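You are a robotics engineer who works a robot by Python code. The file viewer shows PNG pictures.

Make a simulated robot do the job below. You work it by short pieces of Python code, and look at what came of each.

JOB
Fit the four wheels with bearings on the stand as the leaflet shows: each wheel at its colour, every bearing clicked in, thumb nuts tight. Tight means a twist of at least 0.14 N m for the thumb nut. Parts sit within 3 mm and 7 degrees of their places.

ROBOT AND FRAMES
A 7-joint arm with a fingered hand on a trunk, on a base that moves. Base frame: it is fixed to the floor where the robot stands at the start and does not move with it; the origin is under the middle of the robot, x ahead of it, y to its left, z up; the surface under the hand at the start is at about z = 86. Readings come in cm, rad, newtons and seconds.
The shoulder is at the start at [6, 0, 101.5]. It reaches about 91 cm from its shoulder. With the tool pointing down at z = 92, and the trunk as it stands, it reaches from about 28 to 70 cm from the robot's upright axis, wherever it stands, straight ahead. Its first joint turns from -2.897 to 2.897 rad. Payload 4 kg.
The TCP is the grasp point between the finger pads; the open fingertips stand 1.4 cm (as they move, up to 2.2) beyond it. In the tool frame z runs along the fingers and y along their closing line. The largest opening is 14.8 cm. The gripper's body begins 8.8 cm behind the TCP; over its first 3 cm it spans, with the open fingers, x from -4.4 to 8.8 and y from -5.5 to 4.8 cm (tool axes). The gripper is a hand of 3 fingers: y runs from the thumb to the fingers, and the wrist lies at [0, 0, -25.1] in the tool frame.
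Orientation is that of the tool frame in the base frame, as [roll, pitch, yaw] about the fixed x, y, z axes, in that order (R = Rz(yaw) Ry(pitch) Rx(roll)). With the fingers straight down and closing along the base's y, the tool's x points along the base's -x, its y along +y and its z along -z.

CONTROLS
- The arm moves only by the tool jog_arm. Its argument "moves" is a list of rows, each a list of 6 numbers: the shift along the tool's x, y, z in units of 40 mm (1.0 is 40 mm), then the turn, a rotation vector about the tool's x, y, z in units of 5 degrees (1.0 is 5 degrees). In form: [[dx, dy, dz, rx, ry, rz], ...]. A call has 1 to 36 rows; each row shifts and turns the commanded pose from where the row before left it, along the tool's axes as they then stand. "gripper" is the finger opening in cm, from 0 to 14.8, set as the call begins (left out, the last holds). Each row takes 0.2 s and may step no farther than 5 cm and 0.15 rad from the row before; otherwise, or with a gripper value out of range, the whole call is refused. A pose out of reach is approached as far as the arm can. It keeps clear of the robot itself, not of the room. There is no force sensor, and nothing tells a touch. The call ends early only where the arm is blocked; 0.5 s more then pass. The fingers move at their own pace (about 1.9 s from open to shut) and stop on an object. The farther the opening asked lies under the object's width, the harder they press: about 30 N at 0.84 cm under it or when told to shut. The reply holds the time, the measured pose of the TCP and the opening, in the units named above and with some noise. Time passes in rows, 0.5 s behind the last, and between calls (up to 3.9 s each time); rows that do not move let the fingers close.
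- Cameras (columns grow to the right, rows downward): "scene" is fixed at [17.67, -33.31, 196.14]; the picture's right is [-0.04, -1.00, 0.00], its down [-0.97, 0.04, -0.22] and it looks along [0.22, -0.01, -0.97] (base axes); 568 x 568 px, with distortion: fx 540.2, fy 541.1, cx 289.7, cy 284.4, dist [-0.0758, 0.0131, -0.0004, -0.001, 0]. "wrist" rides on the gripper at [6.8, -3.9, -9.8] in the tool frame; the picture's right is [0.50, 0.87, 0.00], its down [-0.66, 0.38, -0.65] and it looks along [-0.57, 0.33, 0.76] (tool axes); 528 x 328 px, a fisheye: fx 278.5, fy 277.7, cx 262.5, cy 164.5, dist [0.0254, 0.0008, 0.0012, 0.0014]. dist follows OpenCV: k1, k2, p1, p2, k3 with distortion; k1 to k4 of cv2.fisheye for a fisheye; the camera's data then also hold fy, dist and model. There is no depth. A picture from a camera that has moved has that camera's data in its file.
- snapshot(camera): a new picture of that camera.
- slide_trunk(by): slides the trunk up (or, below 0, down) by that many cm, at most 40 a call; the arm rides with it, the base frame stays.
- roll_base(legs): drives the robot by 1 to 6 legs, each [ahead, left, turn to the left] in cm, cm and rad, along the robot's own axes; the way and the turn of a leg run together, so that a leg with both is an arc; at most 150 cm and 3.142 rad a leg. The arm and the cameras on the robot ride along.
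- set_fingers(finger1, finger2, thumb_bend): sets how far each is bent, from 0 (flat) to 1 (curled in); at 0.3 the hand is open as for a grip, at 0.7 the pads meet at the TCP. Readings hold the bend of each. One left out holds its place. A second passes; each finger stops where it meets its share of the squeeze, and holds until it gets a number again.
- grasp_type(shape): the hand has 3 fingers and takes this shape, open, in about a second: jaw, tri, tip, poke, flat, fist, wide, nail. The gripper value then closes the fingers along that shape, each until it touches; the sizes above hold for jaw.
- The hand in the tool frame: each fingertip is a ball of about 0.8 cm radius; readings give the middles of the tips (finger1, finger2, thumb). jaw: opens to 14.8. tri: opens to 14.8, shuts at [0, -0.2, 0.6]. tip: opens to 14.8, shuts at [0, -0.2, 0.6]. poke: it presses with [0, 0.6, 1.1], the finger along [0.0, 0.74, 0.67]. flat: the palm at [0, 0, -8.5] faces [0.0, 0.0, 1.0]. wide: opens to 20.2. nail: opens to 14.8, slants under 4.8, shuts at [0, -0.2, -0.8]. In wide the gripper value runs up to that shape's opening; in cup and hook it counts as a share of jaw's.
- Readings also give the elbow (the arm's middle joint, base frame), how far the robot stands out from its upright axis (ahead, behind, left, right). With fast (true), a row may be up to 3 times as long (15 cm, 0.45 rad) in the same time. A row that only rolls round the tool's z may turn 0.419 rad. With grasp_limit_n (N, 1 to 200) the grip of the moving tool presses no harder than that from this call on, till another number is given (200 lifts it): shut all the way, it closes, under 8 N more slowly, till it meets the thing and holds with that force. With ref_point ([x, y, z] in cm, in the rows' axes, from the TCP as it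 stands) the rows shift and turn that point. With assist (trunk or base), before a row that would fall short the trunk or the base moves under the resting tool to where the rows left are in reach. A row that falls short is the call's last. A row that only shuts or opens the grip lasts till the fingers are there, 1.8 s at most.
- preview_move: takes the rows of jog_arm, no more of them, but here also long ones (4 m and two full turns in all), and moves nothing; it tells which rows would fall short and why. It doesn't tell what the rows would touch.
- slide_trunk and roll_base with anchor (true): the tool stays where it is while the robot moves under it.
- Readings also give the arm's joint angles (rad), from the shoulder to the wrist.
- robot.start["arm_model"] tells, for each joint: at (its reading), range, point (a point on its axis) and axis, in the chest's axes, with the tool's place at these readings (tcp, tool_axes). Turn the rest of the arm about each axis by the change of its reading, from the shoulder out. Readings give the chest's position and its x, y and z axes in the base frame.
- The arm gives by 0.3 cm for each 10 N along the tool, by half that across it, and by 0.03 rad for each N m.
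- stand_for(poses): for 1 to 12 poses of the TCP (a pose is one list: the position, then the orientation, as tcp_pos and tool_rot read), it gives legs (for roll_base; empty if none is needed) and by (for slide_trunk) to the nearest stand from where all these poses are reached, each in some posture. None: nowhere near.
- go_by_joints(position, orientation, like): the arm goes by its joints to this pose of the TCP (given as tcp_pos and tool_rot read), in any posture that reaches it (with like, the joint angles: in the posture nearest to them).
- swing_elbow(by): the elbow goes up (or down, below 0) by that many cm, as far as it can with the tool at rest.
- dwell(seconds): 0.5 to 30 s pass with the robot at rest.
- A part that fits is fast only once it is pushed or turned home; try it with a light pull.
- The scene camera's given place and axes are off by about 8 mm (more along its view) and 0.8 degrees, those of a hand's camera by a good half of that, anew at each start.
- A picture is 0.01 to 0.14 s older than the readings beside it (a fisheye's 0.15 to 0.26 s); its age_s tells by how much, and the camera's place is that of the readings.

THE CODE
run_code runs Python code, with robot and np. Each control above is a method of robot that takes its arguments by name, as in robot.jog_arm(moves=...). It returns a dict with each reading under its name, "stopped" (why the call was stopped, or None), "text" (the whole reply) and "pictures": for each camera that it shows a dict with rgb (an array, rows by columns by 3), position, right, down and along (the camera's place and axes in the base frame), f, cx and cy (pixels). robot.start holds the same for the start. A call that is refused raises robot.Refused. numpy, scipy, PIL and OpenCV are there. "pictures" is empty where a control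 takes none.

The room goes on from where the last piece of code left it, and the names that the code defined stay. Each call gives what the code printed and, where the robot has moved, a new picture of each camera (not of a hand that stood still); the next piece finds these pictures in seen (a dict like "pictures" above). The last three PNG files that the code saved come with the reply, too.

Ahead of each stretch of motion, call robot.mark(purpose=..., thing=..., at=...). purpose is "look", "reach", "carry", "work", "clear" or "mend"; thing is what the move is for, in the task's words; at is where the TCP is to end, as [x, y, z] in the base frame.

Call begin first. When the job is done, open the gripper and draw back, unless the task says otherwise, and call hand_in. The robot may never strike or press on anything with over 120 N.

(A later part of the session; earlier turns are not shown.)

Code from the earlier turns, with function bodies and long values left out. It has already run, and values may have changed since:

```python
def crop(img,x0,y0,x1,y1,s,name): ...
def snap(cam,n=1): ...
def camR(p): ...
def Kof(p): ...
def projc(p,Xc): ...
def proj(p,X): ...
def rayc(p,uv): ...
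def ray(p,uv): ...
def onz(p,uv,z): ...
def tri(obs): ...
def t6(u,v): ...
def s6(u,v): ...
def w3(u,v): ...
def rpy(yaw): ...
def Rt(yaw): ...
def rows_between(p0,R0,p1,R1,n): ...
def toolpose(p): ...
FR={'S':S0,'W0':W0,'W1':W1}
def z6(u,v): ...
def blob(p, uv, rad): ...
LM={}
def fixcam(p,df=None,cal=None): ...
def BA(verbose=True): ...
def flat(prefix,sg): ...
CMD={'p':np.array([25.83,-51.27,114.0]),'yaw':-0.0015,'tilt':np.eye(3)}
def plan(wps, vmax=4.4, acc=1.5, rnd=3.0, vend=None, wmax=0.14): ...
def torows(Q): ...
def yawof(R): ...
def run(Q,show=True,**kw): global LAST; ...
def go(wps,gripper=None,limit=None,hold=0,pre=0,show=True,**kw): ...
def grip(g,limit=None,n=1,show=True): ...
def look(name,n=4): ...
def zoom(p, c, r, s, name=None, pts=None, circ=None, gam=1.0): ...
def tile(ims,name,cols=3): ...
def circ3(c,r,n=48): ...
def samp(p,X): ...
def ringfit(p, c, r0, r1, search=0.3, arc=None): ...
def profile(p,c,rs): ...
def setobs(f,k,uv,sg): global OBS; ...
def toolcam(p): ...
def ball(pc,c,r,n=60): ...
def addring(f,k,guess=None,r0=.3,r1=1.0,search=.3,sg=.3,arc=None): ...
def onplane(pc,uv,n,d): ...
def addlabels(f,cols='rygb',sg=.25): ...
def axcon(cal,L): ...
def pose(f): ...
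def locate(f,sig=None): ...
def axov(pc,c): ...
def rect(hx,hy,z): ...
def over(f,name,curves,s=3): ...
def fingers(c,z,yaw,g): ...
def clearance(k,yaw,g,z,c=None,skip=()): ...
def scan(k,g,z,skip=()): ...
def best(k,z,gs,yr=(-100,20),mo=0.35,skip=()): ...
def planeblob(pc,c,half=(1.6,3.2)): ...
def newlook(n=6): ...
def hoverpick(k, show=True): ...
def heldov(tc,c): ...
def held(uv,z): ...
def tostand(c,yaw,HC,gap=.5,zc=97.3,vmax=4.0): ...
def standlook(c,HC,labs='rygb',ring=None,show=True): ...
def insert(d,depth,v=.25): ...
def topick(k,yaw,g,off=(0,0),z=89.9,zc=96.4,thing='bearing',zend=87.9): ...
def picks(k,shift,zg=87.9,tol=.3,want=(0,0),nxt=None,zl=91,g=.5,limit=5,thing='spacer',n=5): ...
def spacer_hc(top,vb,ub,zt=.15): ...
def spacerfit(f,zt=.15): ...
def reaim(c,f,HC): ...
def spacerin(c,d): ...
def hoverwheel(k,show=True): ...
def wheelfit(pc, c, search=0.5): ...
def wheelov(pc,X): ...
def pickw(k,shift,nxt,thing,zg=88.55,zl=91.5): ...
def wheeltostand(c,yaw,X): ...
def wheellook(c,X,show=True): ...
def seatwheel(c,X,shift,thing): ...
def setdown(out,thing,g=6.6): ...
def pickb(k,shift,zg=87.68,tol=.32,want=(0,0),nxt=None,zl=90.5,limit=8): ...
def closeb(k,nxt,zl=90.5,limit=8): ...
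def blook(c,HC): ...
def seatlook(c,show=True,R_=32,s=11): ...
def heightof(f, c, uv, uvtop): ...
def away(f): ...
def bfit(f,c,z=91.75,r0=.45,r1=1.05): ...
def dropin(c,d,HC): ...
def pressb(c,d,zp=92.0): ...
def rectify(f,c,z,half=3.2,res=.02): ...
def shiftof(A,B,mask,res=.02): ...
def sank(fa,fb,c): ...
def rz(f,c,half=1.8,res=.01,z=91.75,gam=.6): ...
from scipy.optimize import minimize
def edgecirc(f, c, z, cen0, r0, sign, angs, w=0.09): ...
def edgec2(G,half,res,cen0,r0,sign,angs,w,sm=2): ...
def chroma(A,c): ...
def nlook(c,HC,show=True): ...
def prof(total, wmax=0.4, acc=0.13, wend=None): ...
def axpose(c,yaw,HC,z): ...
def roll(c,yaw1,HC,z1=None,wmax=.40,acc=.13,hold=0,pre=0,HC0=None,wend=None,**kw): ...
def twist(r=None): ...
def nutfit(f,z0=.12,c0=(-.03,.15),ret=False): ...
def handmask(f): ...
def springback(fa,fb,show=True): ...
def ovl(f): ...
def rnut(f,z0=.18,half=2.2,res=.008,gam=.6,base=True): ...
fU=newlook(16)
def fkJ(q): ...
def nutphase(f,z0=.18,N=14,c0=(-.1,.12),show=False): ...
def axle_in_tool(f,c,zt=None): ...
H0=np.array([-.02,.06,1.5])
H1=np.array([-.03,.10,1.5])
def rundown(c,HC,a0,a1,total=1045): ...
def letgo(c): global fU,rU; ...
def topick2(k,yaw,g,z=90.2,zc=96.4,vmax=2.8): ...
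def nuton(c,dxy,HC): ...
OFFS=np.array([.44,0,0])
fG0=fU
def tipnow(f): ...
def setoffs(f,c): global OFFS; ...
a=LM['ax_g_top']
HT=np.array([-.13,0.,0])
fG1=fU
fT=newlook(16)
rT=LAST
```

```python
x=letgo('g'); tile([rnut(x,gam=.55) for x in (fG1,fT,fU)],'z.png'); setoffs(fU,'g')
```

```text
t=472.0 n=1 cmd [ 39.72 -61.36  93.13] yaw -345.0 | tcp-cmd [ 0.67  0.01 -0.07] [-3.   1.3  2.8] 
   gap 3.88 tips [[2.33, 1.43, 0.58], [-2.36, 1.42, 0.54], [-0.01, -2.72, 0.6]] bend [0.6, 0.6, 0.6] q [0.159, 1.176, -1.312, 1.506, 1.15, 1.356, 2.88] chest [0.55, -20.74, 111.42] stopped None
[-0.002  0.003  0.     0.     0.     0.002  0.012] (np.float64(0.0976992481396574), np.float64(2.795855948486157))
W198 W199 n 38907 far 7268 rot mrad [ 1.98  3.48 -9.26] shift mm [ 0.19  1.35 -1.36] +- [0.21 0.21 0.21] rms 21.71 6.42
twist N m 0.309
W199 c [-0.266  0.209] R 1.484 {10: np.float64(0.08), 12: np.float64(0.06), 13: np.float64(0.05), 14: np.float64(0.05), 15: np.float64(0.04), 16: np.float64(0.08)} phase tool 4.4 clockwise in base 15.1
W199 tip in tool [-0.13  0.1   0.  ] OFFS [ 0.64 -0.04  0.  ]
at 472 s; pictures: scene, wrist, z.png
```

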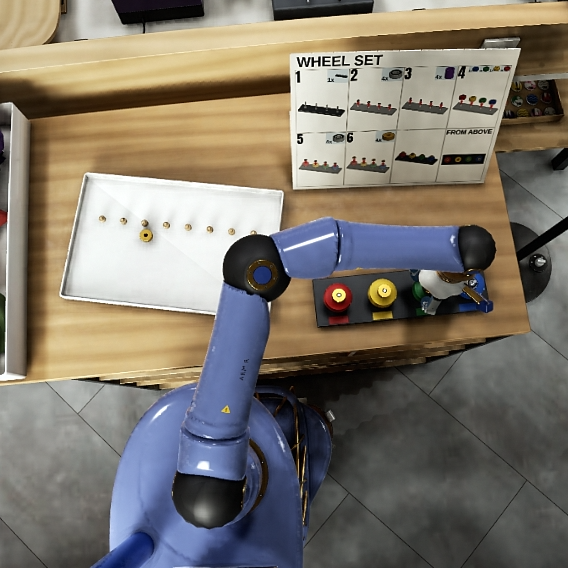

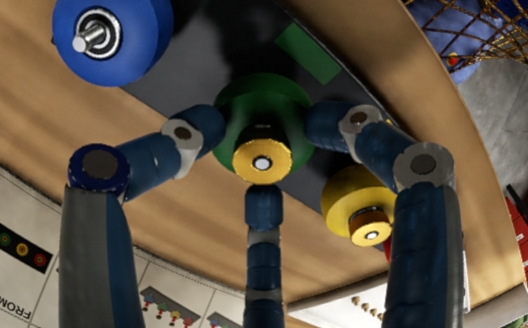

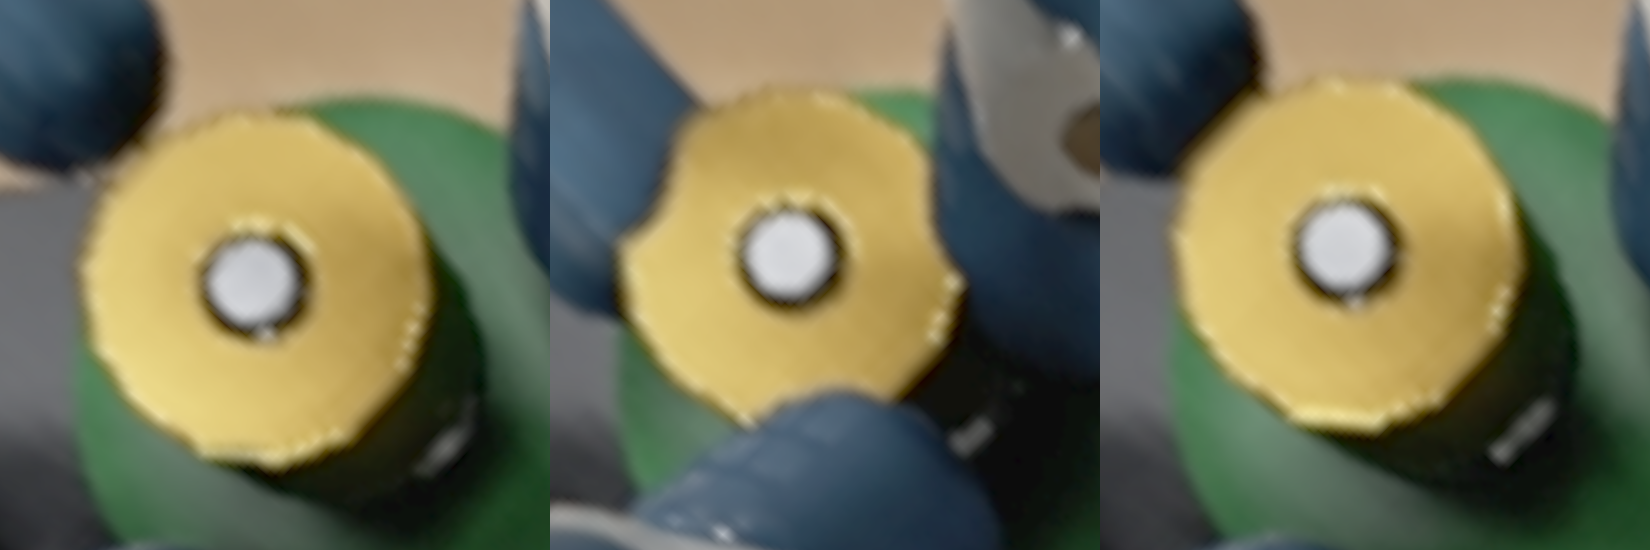

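```python
OFFS=np.array([.25,0,0]); a=LM['ax_r_top']; y0=CMD['yaw']; y1=np.radians(-215); q=axpose('r',y1,HT,93.15); p=CMD['p']
robot.mark(purpose='reach',thing='thumb nut',at=[float(a[0]),float(a[1]),93.15])
Q=plan([(p[0],p[1],96.2,y0),(q[0],q[1],96.2,y0),(q[0],q[1],95.0,y0,.9),(q[0],q[1],93.15,y0,.6)],vmax=3.0,acc=1.0,rnd=[.8,.6,0])
n=len(Q); i0,i1=1,n-4; w=np.minimum(1,np.minimum(np.arange(1,i1-i0+1),np.arange(i1-i0,0,-1))/2); s=np.r_[np.zeros(i0),np.cumsum(w)/w.sum(),np.ones(n-i1)]
Q[:,3]=y0+(y1-y0)*s; print(Q.round(2).tolist()); print(robot.preview_move(moves=torows(Q))['text'].split('\n')[0])
```

```text
[[39.72, -61.36, 93.91, -6.02], [39.72, -61.33, 95.66, -5.86], [39.65, -58.91, 96.2, -5.54], [39.55, -55.96, 96.2, -5.21], [39.46, -53.0, 96.2, -4.89], [39.37, -50.05, 96.2, -4.56], [39.27, -47.1, 96.2, -4.24], [39.19, -44.61, 96.2, -3.91], [39.16, -43.38, 95.69, -3.75], [39.16, -43.38, 94.88, -3.75], [39.16, -43.38, 94.29, -3.75], [39.16, -43.38, 93.7, -3.75], [39.16, -43.38, 93.15, -3.75]]
every row is in reach
at 472 s; pictures: scene, wrist
```

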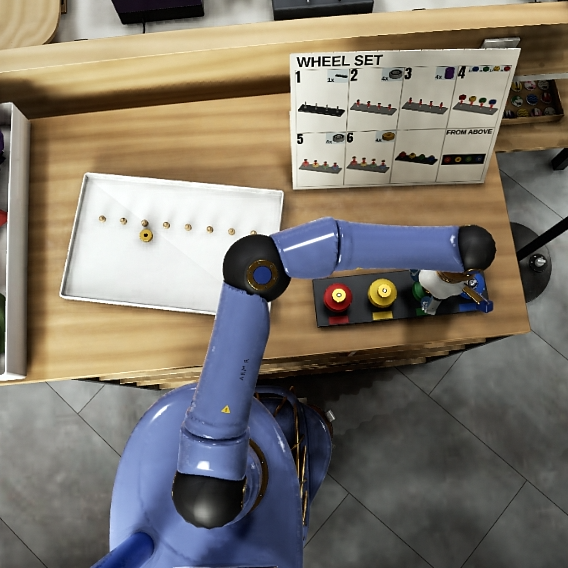

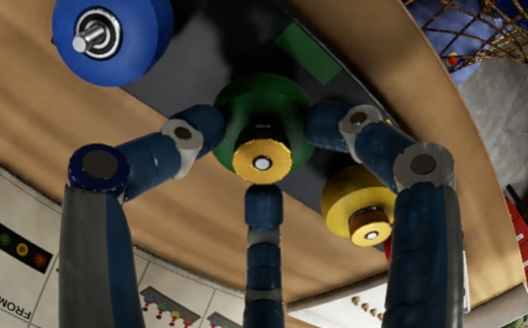

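```python
Q2=list(Q[:9])+[np.r_[Q[8][:2],95.3,y1]]+list(Q[9:])+[Q[-1]]
run(Q2,gripper=4.1,fast=True); fR0=newlook(10); setoffs(fR0,'r'); nutphase(fR0); tile([rnut(fR0,gam=.5)],'z.png')
```

```text
t=475.1 n=15 cmd [ 39.16 -43.38  93.15] yaw -215.0 | tcp-cmd [ 0.53  0.1  -0.02] [ 1.6  1.3 -2.1] 
   gap 4.21 tips [[2.33, 1.43, 0.58], [-2.56, 1.5, 0.62], [-0.02, -2.91, 0.56]] bend [0.59, 0.59, 0.59] q [-0.255, 0.703, -1.087, 2.044, 0.813, 0.911, 0.892] chest [0.54, -20.73, 111.48] stopped None
W200 tip in tool [-0.25  0.33  0.  ] OFFS [0.54 0.2  0.  ]
W200 c [-0.295  0.377] R 1.335 {10: np.float64(0.06), 12: np.float64(0.02), 13: np.float64(0.07), 14: np.float64(0.1), 15: np.float64(0.05), 16: np.float64(0.02)} phase tool 25.2 clockwise in base 8.8
at 475 s; pictures: scene, wrist, z.png
```

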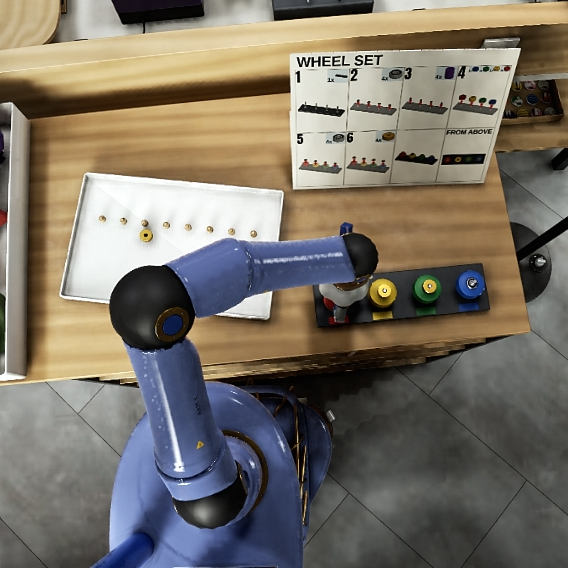

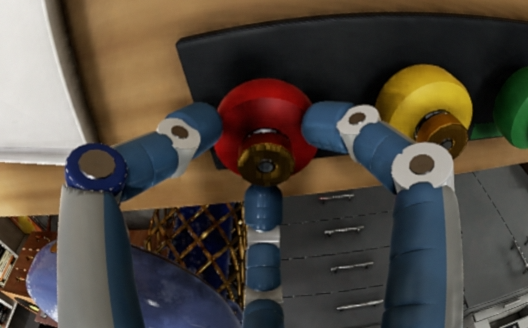

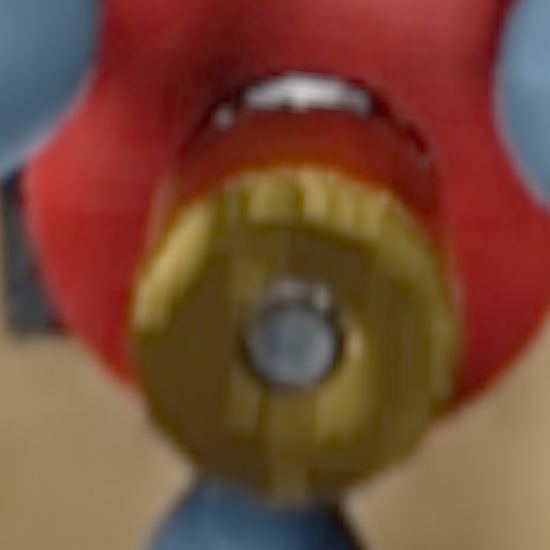

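```python
def tighten(c,ang=37,limit=20,z=93.13):
    global fT,rT
    a=LM[f'ax_{c}_top']; robot.mark(purpose='work',thing='thumb nut',at=[float(a[0]),float(a[1]),93.15])
    y0=CMD['yaw']; q0=axpose(c,y0,HT,z); Q=[q0,q0]+[axpose(c,y0+a_,HT,z) for a_ in prof(-np.radians(ang),.13,.07)]; Q+=[Q[-1]]*2
    run(Q,gripper=1.0,grasp_limit_n=limit); fT=newlook(16); rT=LAST; print(twist())
OFFS=np.array([.54,.16,0]); tighten('r'); x=letgo('r'); tile([rnut(x,gam=.55) for x in (fR0,fT,fU)],'z.png'); setoffs(fU,'r')
```

```text
t=477.6 n=10 cmd [ 38.8  -43.59  93.13] yaw -252.0 | tcp-cmd [ 0.58 -0.12 -0.11] [-0.2 -5.9  5.6] 
   gap 2.35 tips [[1.32, 0.25, 0.26], [-1.49, 1.44, 0.47], [-0.03, -1.61, 0.43]] bend [0.69, 0.64, 0.65] q [-0.316, 0.801, -1.211, 2.049, 0.934, 0.993, 1.428] chest [0.59, -20.8, 111.46] stopped None
(np.float64(-11.455134120413057), np.float64(5.642637517584377))
t=479.1 n=1 cmd [ 38.8  -43.59  93.13] yaw -252.0 | tcp-cmd [ 0.7   0.15 -0.03] [-2.4  0.9 -0.4] 
   gap 3.79 tips [[2.37, 1.36, 0.52], [-2.44, 1.5, 0.59], [0.07, -2.66, 0.65]] bend [0.59, 0.58, 0.6] q [-0.323, 0.803, -1.213, 2.054, 0.934, 0.99, 1.436] chest [0.55, -20.73, 111.46] stopped None
[-0.007  0.002 -0.002  0.005  0.    -0.003  0.008] (np.float64(-0.0749808983906443), np.float64(-0.3645310199755229))
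W201 W202 n 36194 far 16607 rot mrad [-1.72  4.77 -8.15] shift mm [-2.17  2.1  -1.44] +- [0.35 0.24 0.34] rms 16.47 8.78
twist N m 0.272
W202 c [-0.423  0.223] R 1.398 {10: np.float64(0.04), 12: np.float64(0.01), 13: np.float64(0.08), 14: np.float64(0.12), 15: np.float64(0.04), 16: np.float64(0.02)} phase tool 12.3 clockwise in base 7.1
W202 tip in tool [-0.36  0.22  0.  ] OFFS [0.82 0.01 0.  ]
at 479 s; pictures: scene, wrist, z.png
```

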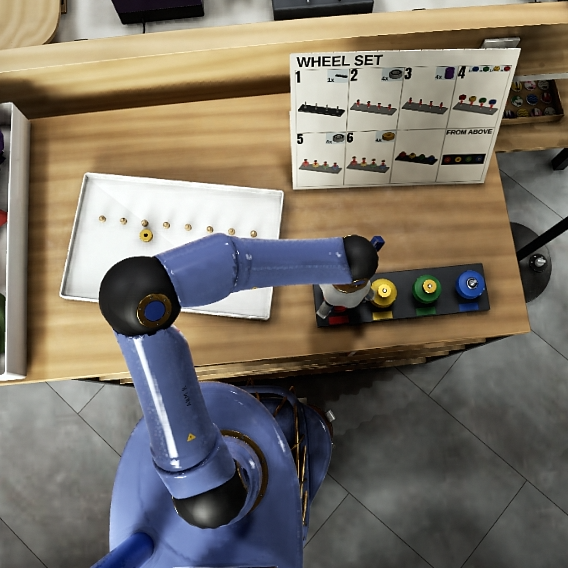

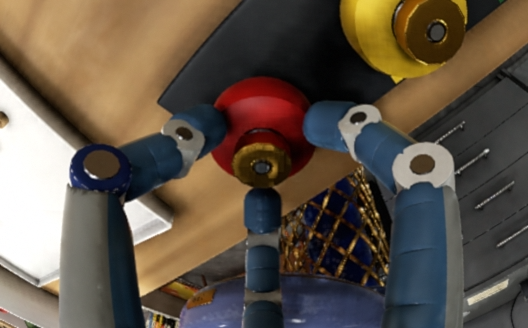

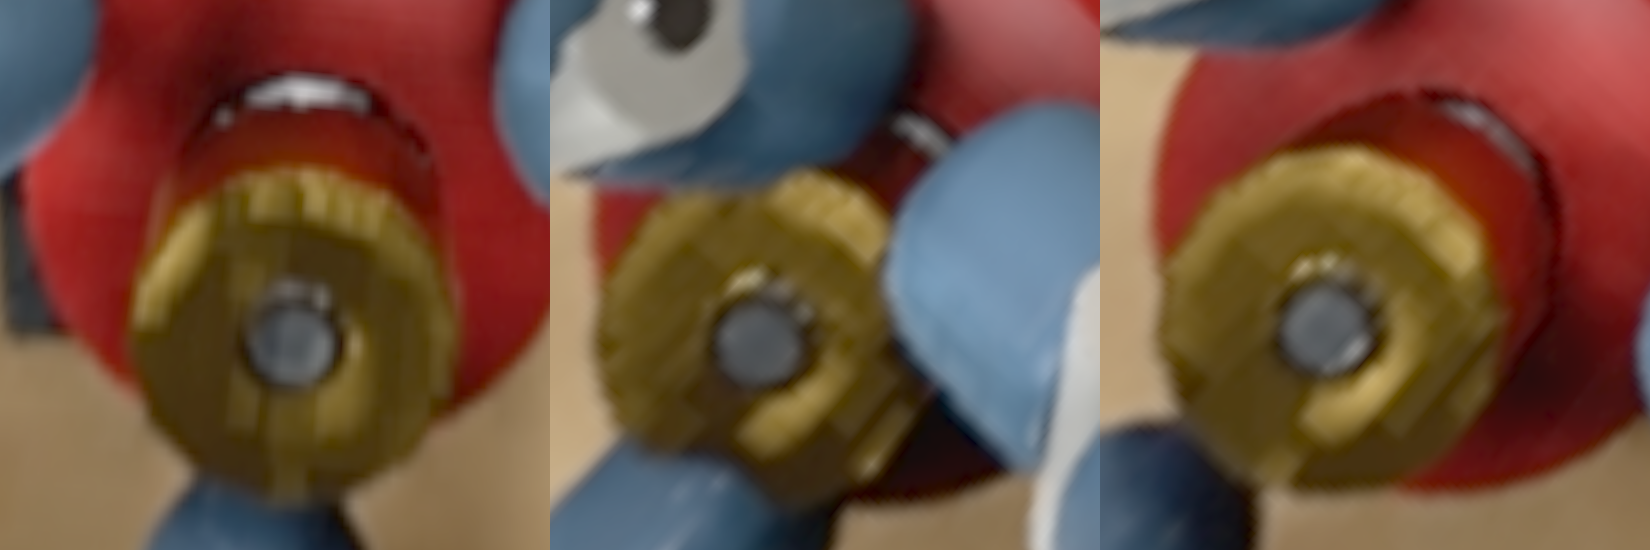

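```python
OFF=np.array([.62,.1,0])
r=topick2('n_d',np.radians(-72),3.6,vmax=3.4)
if r: d=hoverpick('n_d')
```

```text
18 rows, max turn 0.24
[[38.8, -43.6, 93.9, -4.4], [38.8, -43.6, 95.5, -4.3], [39.5, -41.7, 96.4, -4.2], [40.7, -38.7, 96.4, -3.9], [41.8, -35.7, 96.4, -3.7], [43.0, -32.6, 96.4, -3.4]]
every row is in reach
t=483.2 n=20 cmd [53.95 -3.88 90.2 ] yaw -72.0 | tcp-cmd [ 0.59  0.17 -0.08] [-1.1  3.4  2. ] 
   gap 3.52 tips [[2.25, 1.3, 0.66], [-2.19, 1.25, 0.62], [0.01, -2.64, 0.63]] bend [0.6, 0.61, 0.61] q [-0.672, 0.764, -0.471, 1.607, 0.424, 0.874, -0.281] chest [0.54, -20.73, 111.45] stopped None
W203 n_d seen at [54.699 -3.805 87.776] fit 1.05 tool [54.545 -3.662 90.164] -cmd [ 0.597  0.214 -0.036] part-tool [ 0.154 -0.142 -2.388]
at 483 s; pictures: scene, wrist, z.png
```

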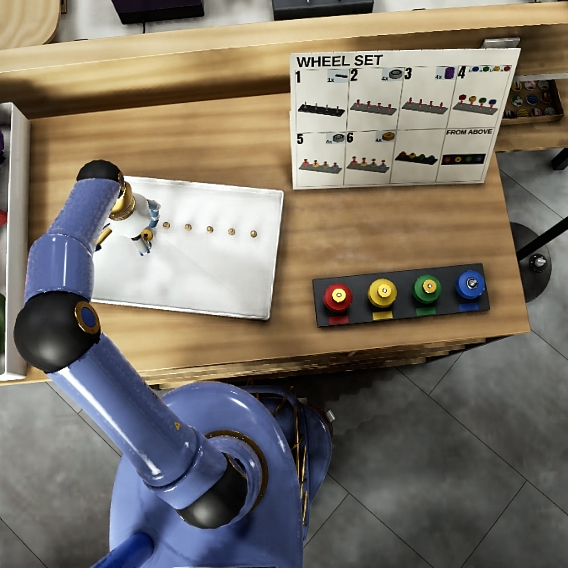

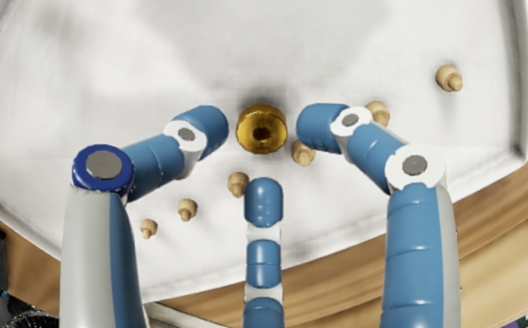

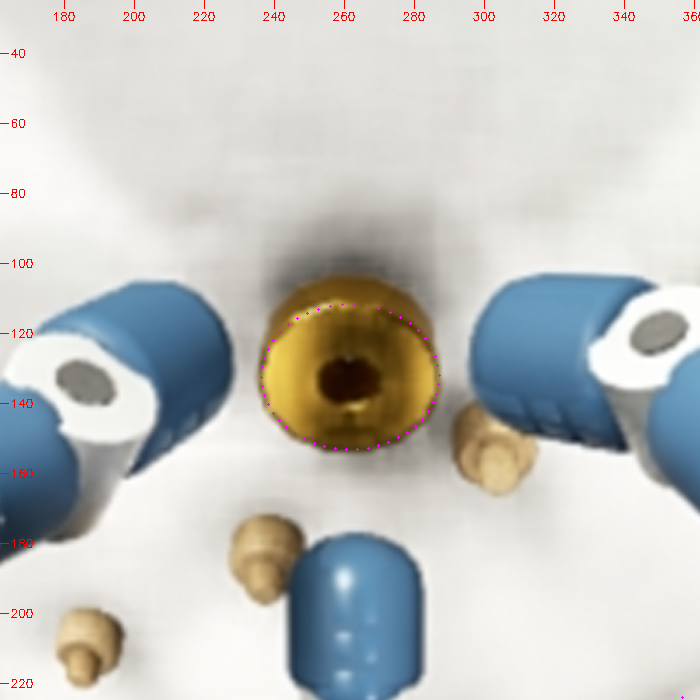

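```python
s=(Rt(CMD['yaw'])@held((261.5,133.3),2.38))[:2]; print(s)
f=picks('n_d',s*.9,zg=87.99,g=1.0,limit=7,thing='thumb nut',nxt=[41.05,-70.26,94.7],n=3)
if f: tc=toolcam(FR[f]); zoom(FR[f],(263,155),36,9,'z.png',gam=.8,circ=[proj(tc,circ3(np.array([-.1,.15,.2]),1.3)),proj(tc,circ3(np.array([-.1,.15,.2]),.42))])
```

```text
[ 0.155 -0.148]
t=484.7 n=6 cmd [54.09 -4.01 87.99] yaw -72.0 | tcp-cmd [0.47 0.22 0.03] [0.8 4.  2. ] 
   gap 3.52 tips [[2.25, 1.3, 0.66], [-2.19, 1.25, 0.62], [0.01, -2.64, 0.63]] bend [0.61, 0.61, 0.61] q [-0.654, 0.801, -0.449, 1.614, 0.44, 0.829, -0.295] chest [0.54, -20.72, 111.46] stopped None
W204 n_d seen at [54.585 -3.689 87.776] fit 0.82 tool [54.471 -3.733 88.015] -cmd [0.384 0.276 0.025] part-tool [ 0.114  0.045 -0.239]
t=485.8 n=3 cmd [54.09 -4.01 87.99] yaw -72.0 | tcp-cmd [0.49 0.06 0.06] [0.8 4.  2. ] 
   gap 2.46 tips [[1.69, 0.91, 0.52], [-1.57, 0.9, 0.52], [-0.02, -1.75, 0.51]] bend [0.64, 0.65, 0.64] q [-0.653, 0.803, -0.449, 1.614, 0.44, 0.827, -0.297] chest [0.55, -20.72, 111.45] stopped None
t=487.0 n=5 cmd [54.09 -4.01 91.  ] yaw -72.0 | tcp-cmd [ 0.51  0.19 -0.1 ] [-1.1  3.4  2. ] 
   gap 2.52 tips [[1.69, 0.91, 0.52], [-1.57, 0.9, 0.52], [-0.02, -1.75, 0.51]] bend [0.64, 0.65, 0.64] q [-0.682, 0.757, -0.494, 1.606, 0.433, 0.892, -0.291] chest [0.56, -20.73, 111.45] stopped None
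at 487 s; pictures: scene, wrist, z.png
```

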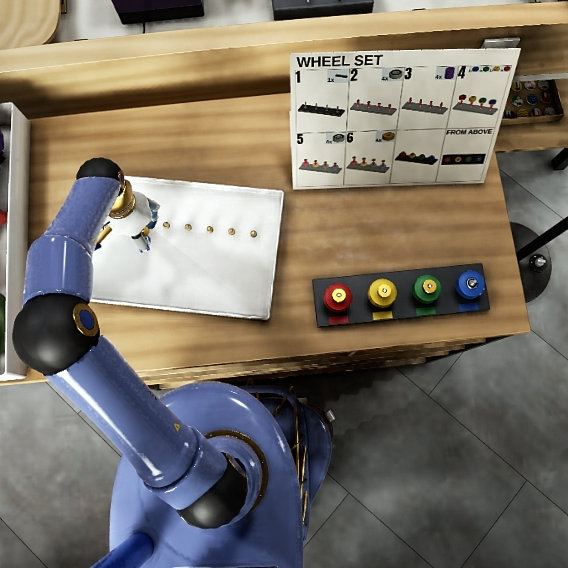

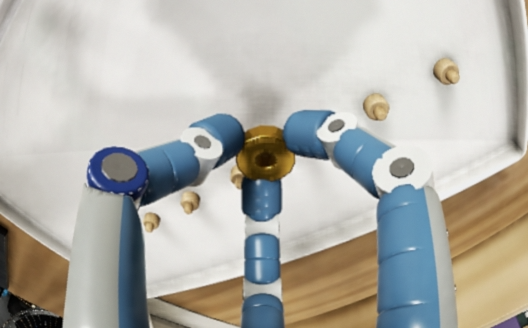

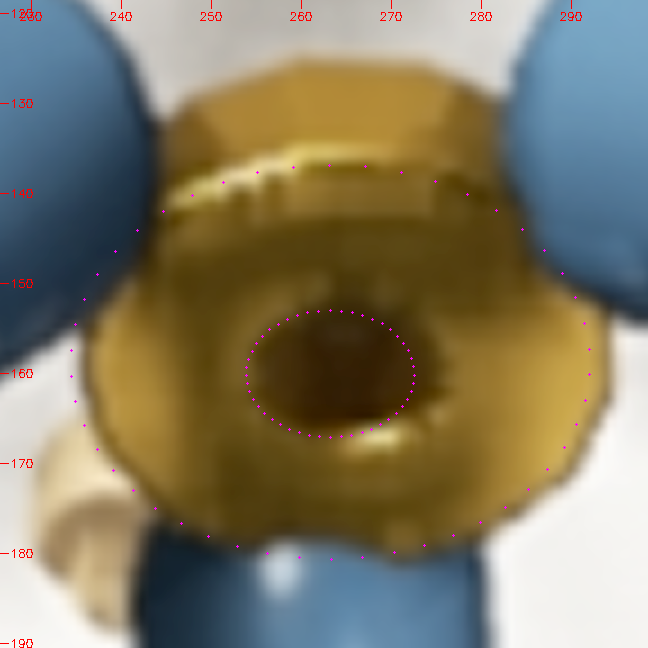

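```python
m=held((265.2,159.1),0.22); HC=np.r_[m[:2],1.52]; print(HC); OFFS=np.array([.72,.1,0])
tostand('b',np.radians(10),HC,gap=.42,zc=96.4); f,d=nlook('b',HC); X,uv,cst=axle_in_tool(f,'b'); print(uv,'axle-nut base by rings',Rt(CMD['yaw'])@np.r_[(X-HC)[:2],0])
```

```text
[-0.013  0.203  1.52 ]
t=491.9 n=24 cmd [ 40.35 -70.56  95.08] yaw 10.0 | tcp-cmd [ 0.58  0.17 -0.32] [4.5 0.8 5.1] 
   gap 2.52 tips [[1.69, 0.91, 0.52], [-1.57, 0.9, 0.52], [-0.02, -1.75, 0.51]] bend [0.64, 0.65, 0.64] q [0.836, 0.942, -0.267, 1.028, 0.232, 1.203, -2.833] chest [0.55, -20.75, 111.46] stopped None
skip y 6.15 False
W207 tool [ 40.928 -70.533  94.971] -cmd [ 0.575  0.029 -0.111] tilt [2.6 1.1 4.4] res {'lab_r': [-0.0, 0.1], 'lab_g': [-0.1, 0.2], 'lab_b': [0.2, -0.2]}
axle-part (base) [ 0.147  0.067 -0.31 ]
[264.81  126.465] axle-nut base by rings [0.267 0.223 0.   ]
at 492 s; pictures: scene, wrist, z.png
```

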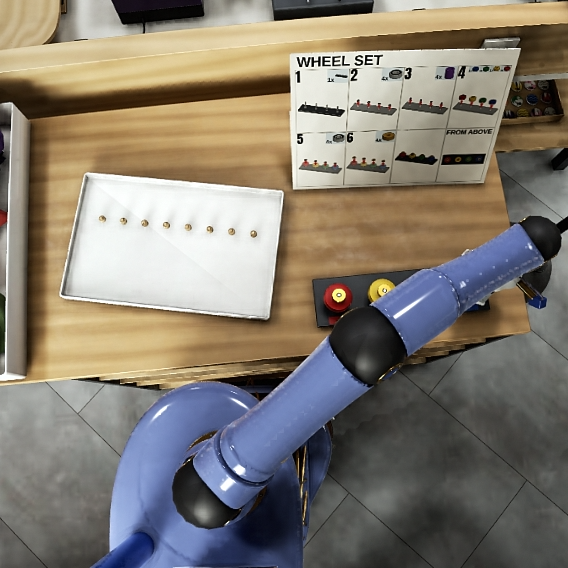

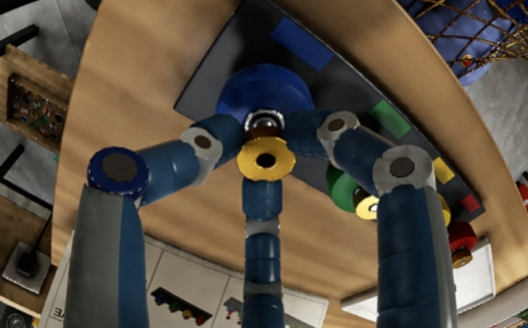

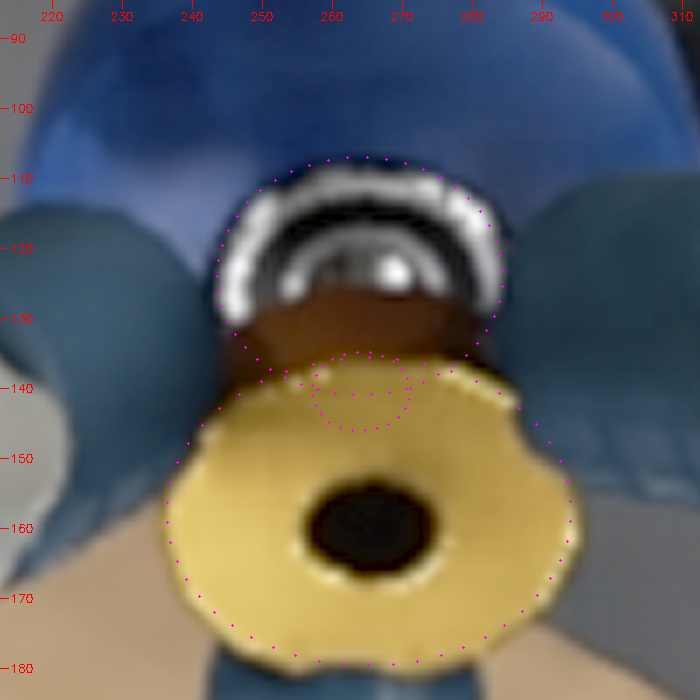

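```python
m=held((265.7,160.0),0.22); HC=np.r_[m[:2],1.52]; reaim('b',f,HC)
f,d=nuton('b',[.125,.03],HC+[0,0,.12]); d=reaim('b',f,HC)
```

```text
d [ 0.121  0.016 -0.31 ]
t=493.2 n=5 cmd [ 40.48 -70.53  94.29] yaw 10.0 | tcp-cmd [ 0.69  0.11 -0.1 ] [2.6 0.5 5.1] 
   gap 2.52 tips [[1.69, 0.91, 0.52], [-1.57, 0.9, 0.52], [-0.02, -1.75, 0.51]] bend [0.64, 0.65, 0.64] q [0.834, 0.949, -0.265, 1.031, 0.232, 1.189, -2.829] chest [0.55, -20.75, 111.46] stopped None
t=494.0 n=3 cmd [ 40.48 -70.53  93.51] yaw 10.0 | tcp-cmd [0.57 0.18 0.06] [2.6 0.5 5.1] 
   gap 2.53 tips [[1.69, 0.91, 0.52], [-1.57, 0.9, 0.52], [0.02, -1.68, 0.52]] bend [0.64, 0.65, 0.64] q [0.834, 0.958, -0.262, 1.038, 0.232, 1.173, -2.831] chest [0.53, -20.73, 111.46] stopped None
skip r 6.55 False
W208 tool [ 41.127 -70.447  93.719] -cmd [0.649 0.085 0.209] tilt [2.4 1.2 2.4] res {'lab_y': [-0.3, 0.1], 'lab_g': [0.2, 0.5], 'lab_b': [-0.0, -0.3]}
axle-part (base) [-0.078 -0.071  1.062]
d [-0.078 -0.071  0.942]
at 494 s; pictures: scene, wrist, z.png
```

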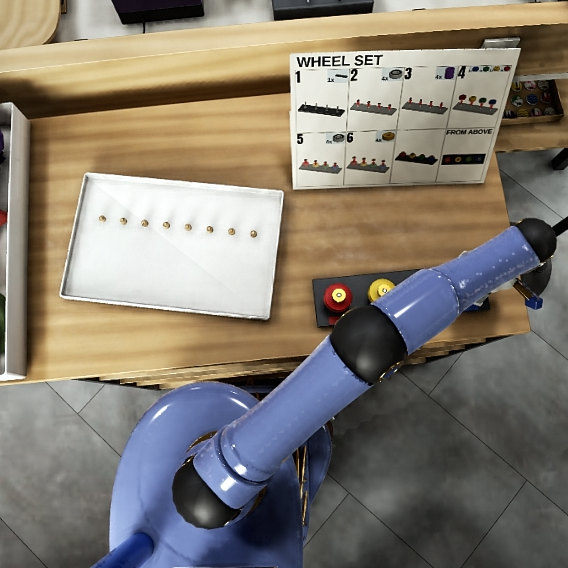

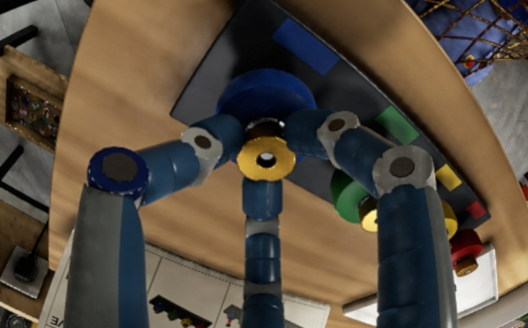

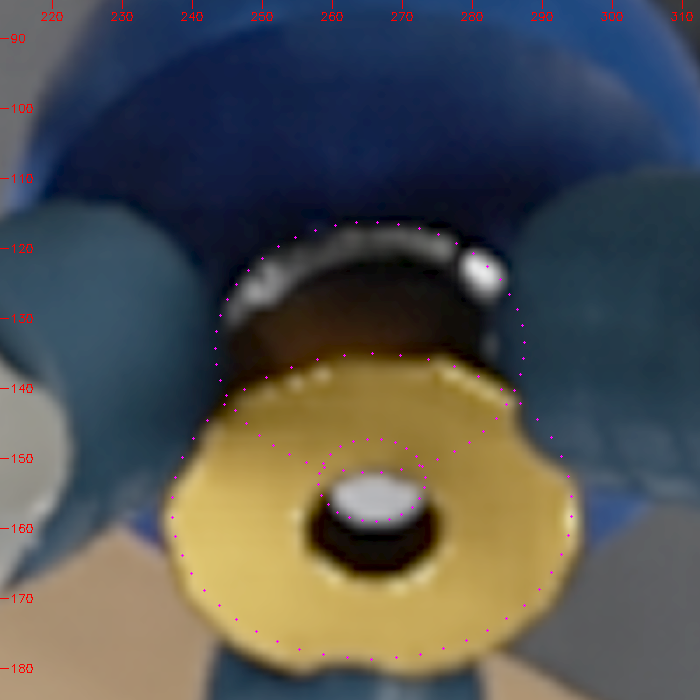

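```python
OFFS=np.array([.60,.07,0]); HB=np.array([0.,.21,1.5]); print(axpose('b',CMD['yaw'],HB,0),CMD['p'])
p=CMD['p']; Y=CMD['yaw']; q0=np.r_[p[:2],93.36,Y]; e=q0[:2]-axpose('b',Y,HB,0)[:2]; A=prof(np.radians(-353),.40,.13)
Q=[q0]+[axpose('b',Y+a_,HB,93.36-.05*(i+1)/len(A))+np.r_[e*max(0,1-(i+1)/5),0,0] for i,a_ in enumerate(A)]
r=run(Q); done=353; fs=[]
for i,(za,zb) in enumerate([(93.42,93.31),(93.31,93.21)]):
    if r['stopped']: break
    r=roll('b',np.radians(15),H0,z1=za,gripper=3.6,pre=1,wmax=.41,acc=.16)
    f=newlook(6); fs.append(f); nutfit(f,.11+.01*i); print(tipnow(f).round(2))
    if r['stopped']: break
    r=roll('b',np.radians(-343),np.array([-.08,.05,0]),z1=zb,gripper=1.0,grasp_limit_n=8,pre=2,wmax=.40); done+=358
    print('turned',done,'twist',np.round(twist(),1))
f=newlook(6); fs.append(f); tile([zoom(FR[x],(264,155),45,5,gam=.6) for x in fs],'z.png')
```

```text
[ 40.487 -70.536   0.      0.175] [ 40.478 -70.532  93.51 ]
t=498.2 n=19 cmd [ 40.51 -70.53  93.31] yaw -343.0 | tcp-cmd [0.64 0.   0.09] [-4.6  2.8  6.9] 
   gap 2.38 tips [[1.69, 0.91, 0.52], [-1.57, 0.9, 0.52], [0.02, -1.68, 0.52]] bend [0.64, 0.65, 0.64] q [0.476, 1.255, -1.23, 1.045, 1.122, 1.449, 2.967] chest [0.54, -20.82, 111.41] stopped None
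t=503.0 n=18 cmd [ 40.45 -70.39  93.42] yaw 15.0 | tcp-cmd [0.57 0.03 0.03] [ 4.2  2.2 10.8] 
   gap 3.64 tips [[2.34, 1.31, 0.54], [-2.31, 1.25, 0.63], [-0.07, -2.59, 0.61]] bend [0.6, 0.6, 0.6] q [0.824, 0.96, -0.283, 1.044, 0.25, 1.171, -2.932] chest [0.43, -20.84, 111.43] stopped None
W209 nut centre [0.103 0.214] R 1.367 phase(tool) 24.5 conf 1.011 tip out -0.129
[0.08 0.21 0.  ]
t=507.8 n=20 cmd [ 40.39 -70.4   93.31] yaw -343.0 | tcp-cmd [ 0.64 -0.16 -0.01] [-2.4  2.4 -2.1] 
   gap 2.46 tips [[1.65, 0.91, 0.46], [-1.72, 1.01, 0.48], [0.01, -1.72, 0.48]] bend [0.65, 0.64, 0.64] q [0.475, 1.253, -1.227, 1.056, 1.122, 1.443, 2.971] chest [0.54, -20.84, 111.32] stopped None
turned 711 twist [-0.4 -2.1]
t=512.6 n=18 cmd [ 40.45 -70.39  93.31] yaw 15.0 | tcp-cmd [ 0.76 -0.03 -0.03] [1.7 3.6 9.8] 
   gap 3.45 tips [[2.21, 1.25, 0.56], [-2.22, 1.34, 0.6], [-0.02, -2.64, 0.65]] bend [0.6, 0.6, 0.61] q [0.826, 0.96, -0.276, 1.044, 0.244, 1.169, -2.929] chest [0.56, -20.83, 111.34] stopped None
W210 nut centre [0.015 0.183] R 1.377 phase(tool) 17.4 conf 1.01 tip out -0.031
[-0.    0.18  0.  ]
t=517.5 n=20 cmd [ 40.39 -70.4   93.21] yaw -343.0 | tcp-cmd [ 0.55  0.09 -0.01] [-3.1 -2.   0.9] 
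   gap 2.33 tips [[1.72, 0.78, 0.45], [-1.71, 0.9, 0.52], [-0.06, -1.85, 0.46]] bend [0.65, 0.64, 0.64] q [0.471, 1.255, -1.241, 1.059, 1.134, 1.45, 2.962] chest [0.53, -20.84, 111.09] stopped None
turned 1069 twist [-1.7  0.9]
at 517 s; pictures: scene, wrist, z.png
```

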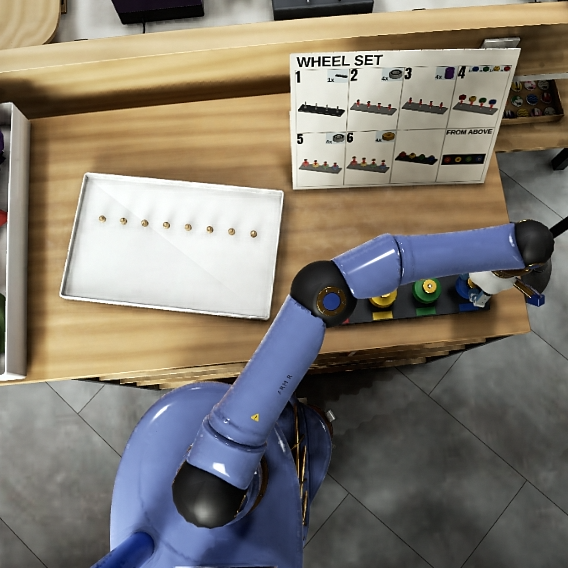

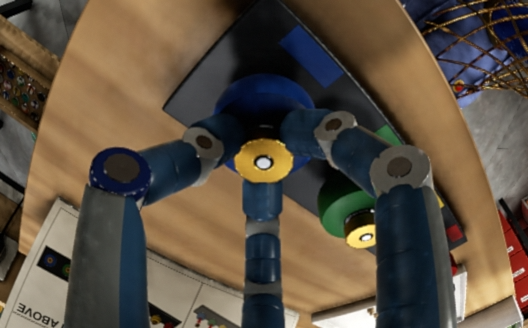

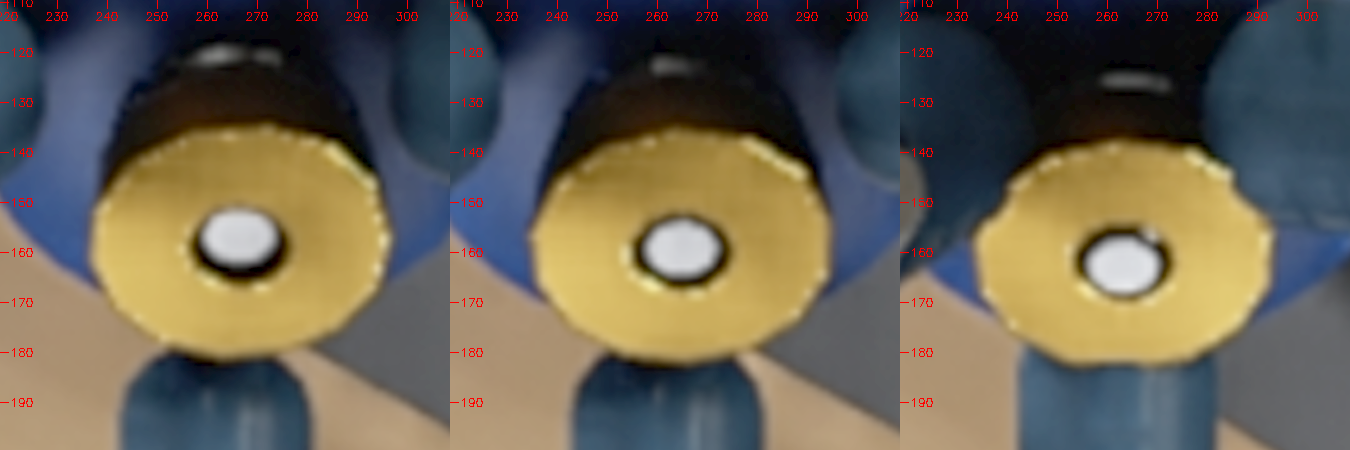

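```python
OFFS=np.array([.63,.02,0])
roll('b',np.radians(-268),HT,z1=93.17,gripper=3.5,pre=1,wmax=.35,acc=.16,hold=0)
fB0=newlook(8); setoffs(fB0,'b'); OFFS=(OFFS+np.array([.63,.02,0]))/2
tighten('b',ang=62,z=93.15)
```

```text
t=520.0 n=6 cmd [ 40.43 -70.41  93.17] yaw -268.0 | tcp-cmd [ 0.53  0.06 -0.02] [ 4.  -0.5 -1.1] 
   gap 3.71 tips [[2.26, 1.37, 0.5], [-2.2, 1.27, 0.46], [-0.06, -2.49, 0.64]] bend [0.6, 0.61, 0.6] q [0.51, 1.189, -1.086, 1.049, 0.991, 1.384, 1.698] chest [0.54, -20.68, 111.42] stopped None
W212 tip in tool [-0.16  0.21  0.  ] OFFS [ 0.84 -0.01  0.  ]
t=523.3 n=14 cmd [ 40.2  -70.33  93.15] yaw -330.0 | tcp-cmd [0.58 0.06 0.04] [-1.4 -0.8 12. ] 
   gap 2.23 tips [[1.65, 0.35, 0.36], [-1.39, 1.11, 0.57], [0.08, -1.83, 0.53]] bend [0.67, 0.65, 0.64] q [0.473, 1.246, -1.22, 1.068, 1.115, 1.436, 2.723] chest [0.52, -20.69, 111.42] stopped None
(np.float64(-8.043410820521588), np.float64(11.99387545623122))
at 523 s; pictures: scene, wrist
```

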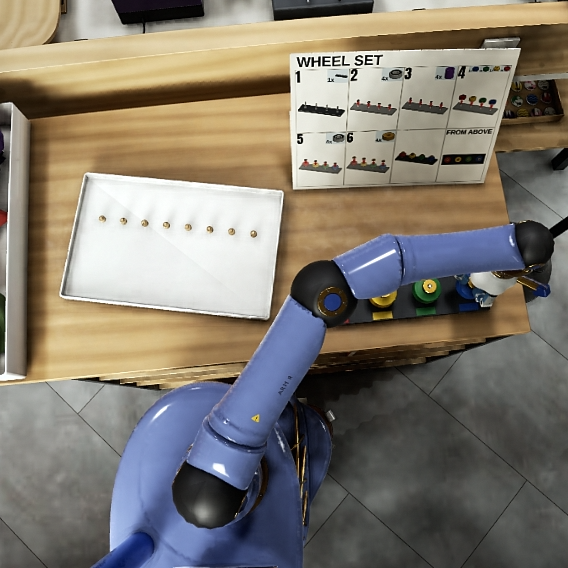

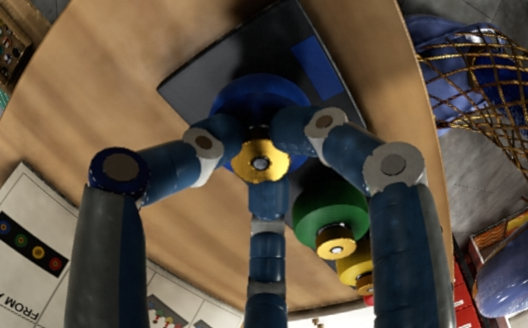

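```python
roll('b',np.radians(-340),HT,z1=93.15,wmax=.1,acc=.06,hold=2); fT=newlook(16); rT=LAST; print(twist())
x=letgo('b'); tile([rnut(x,gam=.55) for x in ('W213',fT,fU)],'z.png'); tile([ovl(fU)],'z2.png')
```

```text
t=524.4 n=5 cmd [ 40.19 -70.31  93.15] yaw -340.0 | tcp-cmd [0.58 0.04 0.04] [-4.1  0.6 16.5] 
   gap 2.26 tips [[1.65, 0.35, 0.36], [-1.39, 1.11, 0.57], [0.08, -1.83, 0.53]] bend [0.67, 0.65, 0.64] q [0.468, 1.25, -1.23, 1.07, 1.122, 1.44, 2.892] chest [0.52, -20.7, 111.42] stopped None
(np.float64(-8.043410820521588), np.float64(16.530372559213802))
t=525.9 n=1 cmd [ 40.19 -70.31  93.15] yaw -340.0 | tcp-cmd [ 0.64  0.04 -0.1 ] [-4.7  2.5  0.5] 
   gap 3.72 tips [[2.33, 1.43, 0.67], [-2.49, 1.42, 0.57], [-0.03, -2.68, 0.53]] bend [0.59, 0.59, 0.6] q [0.464, 1.253, -1.232, 1.073, 1.124, 1.44, 2.906] chest [0.54, -20.68, 111.42] stopped None
[-0.004  0.003 -0.002  0.003  0.002  0.     0.014] (np.float64(0.400737258112476), np.float64(0.5339872290775843))
W214 W215 n 40774 far 12215 rot mrad [  1.62   4.95 -19.32] shift mm [ 0.03  1.15 -1.52] +- [0.24 0.3  0.21] rms 20.9 7.73
twist N m 0.644
W215 c [-0.336  0.043] R 1.412 {10: np.float64(0.03), 12: np.float64(0.05), 13: np.float64(0.09), 14: np.float64(0.13), 15: np.float64(0.02), 16: np.float64(0.04)} phase tool 22.4 clockwise in base 2.4
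at 526 s; pictures: scene, wrist, z.png, z2.png
```

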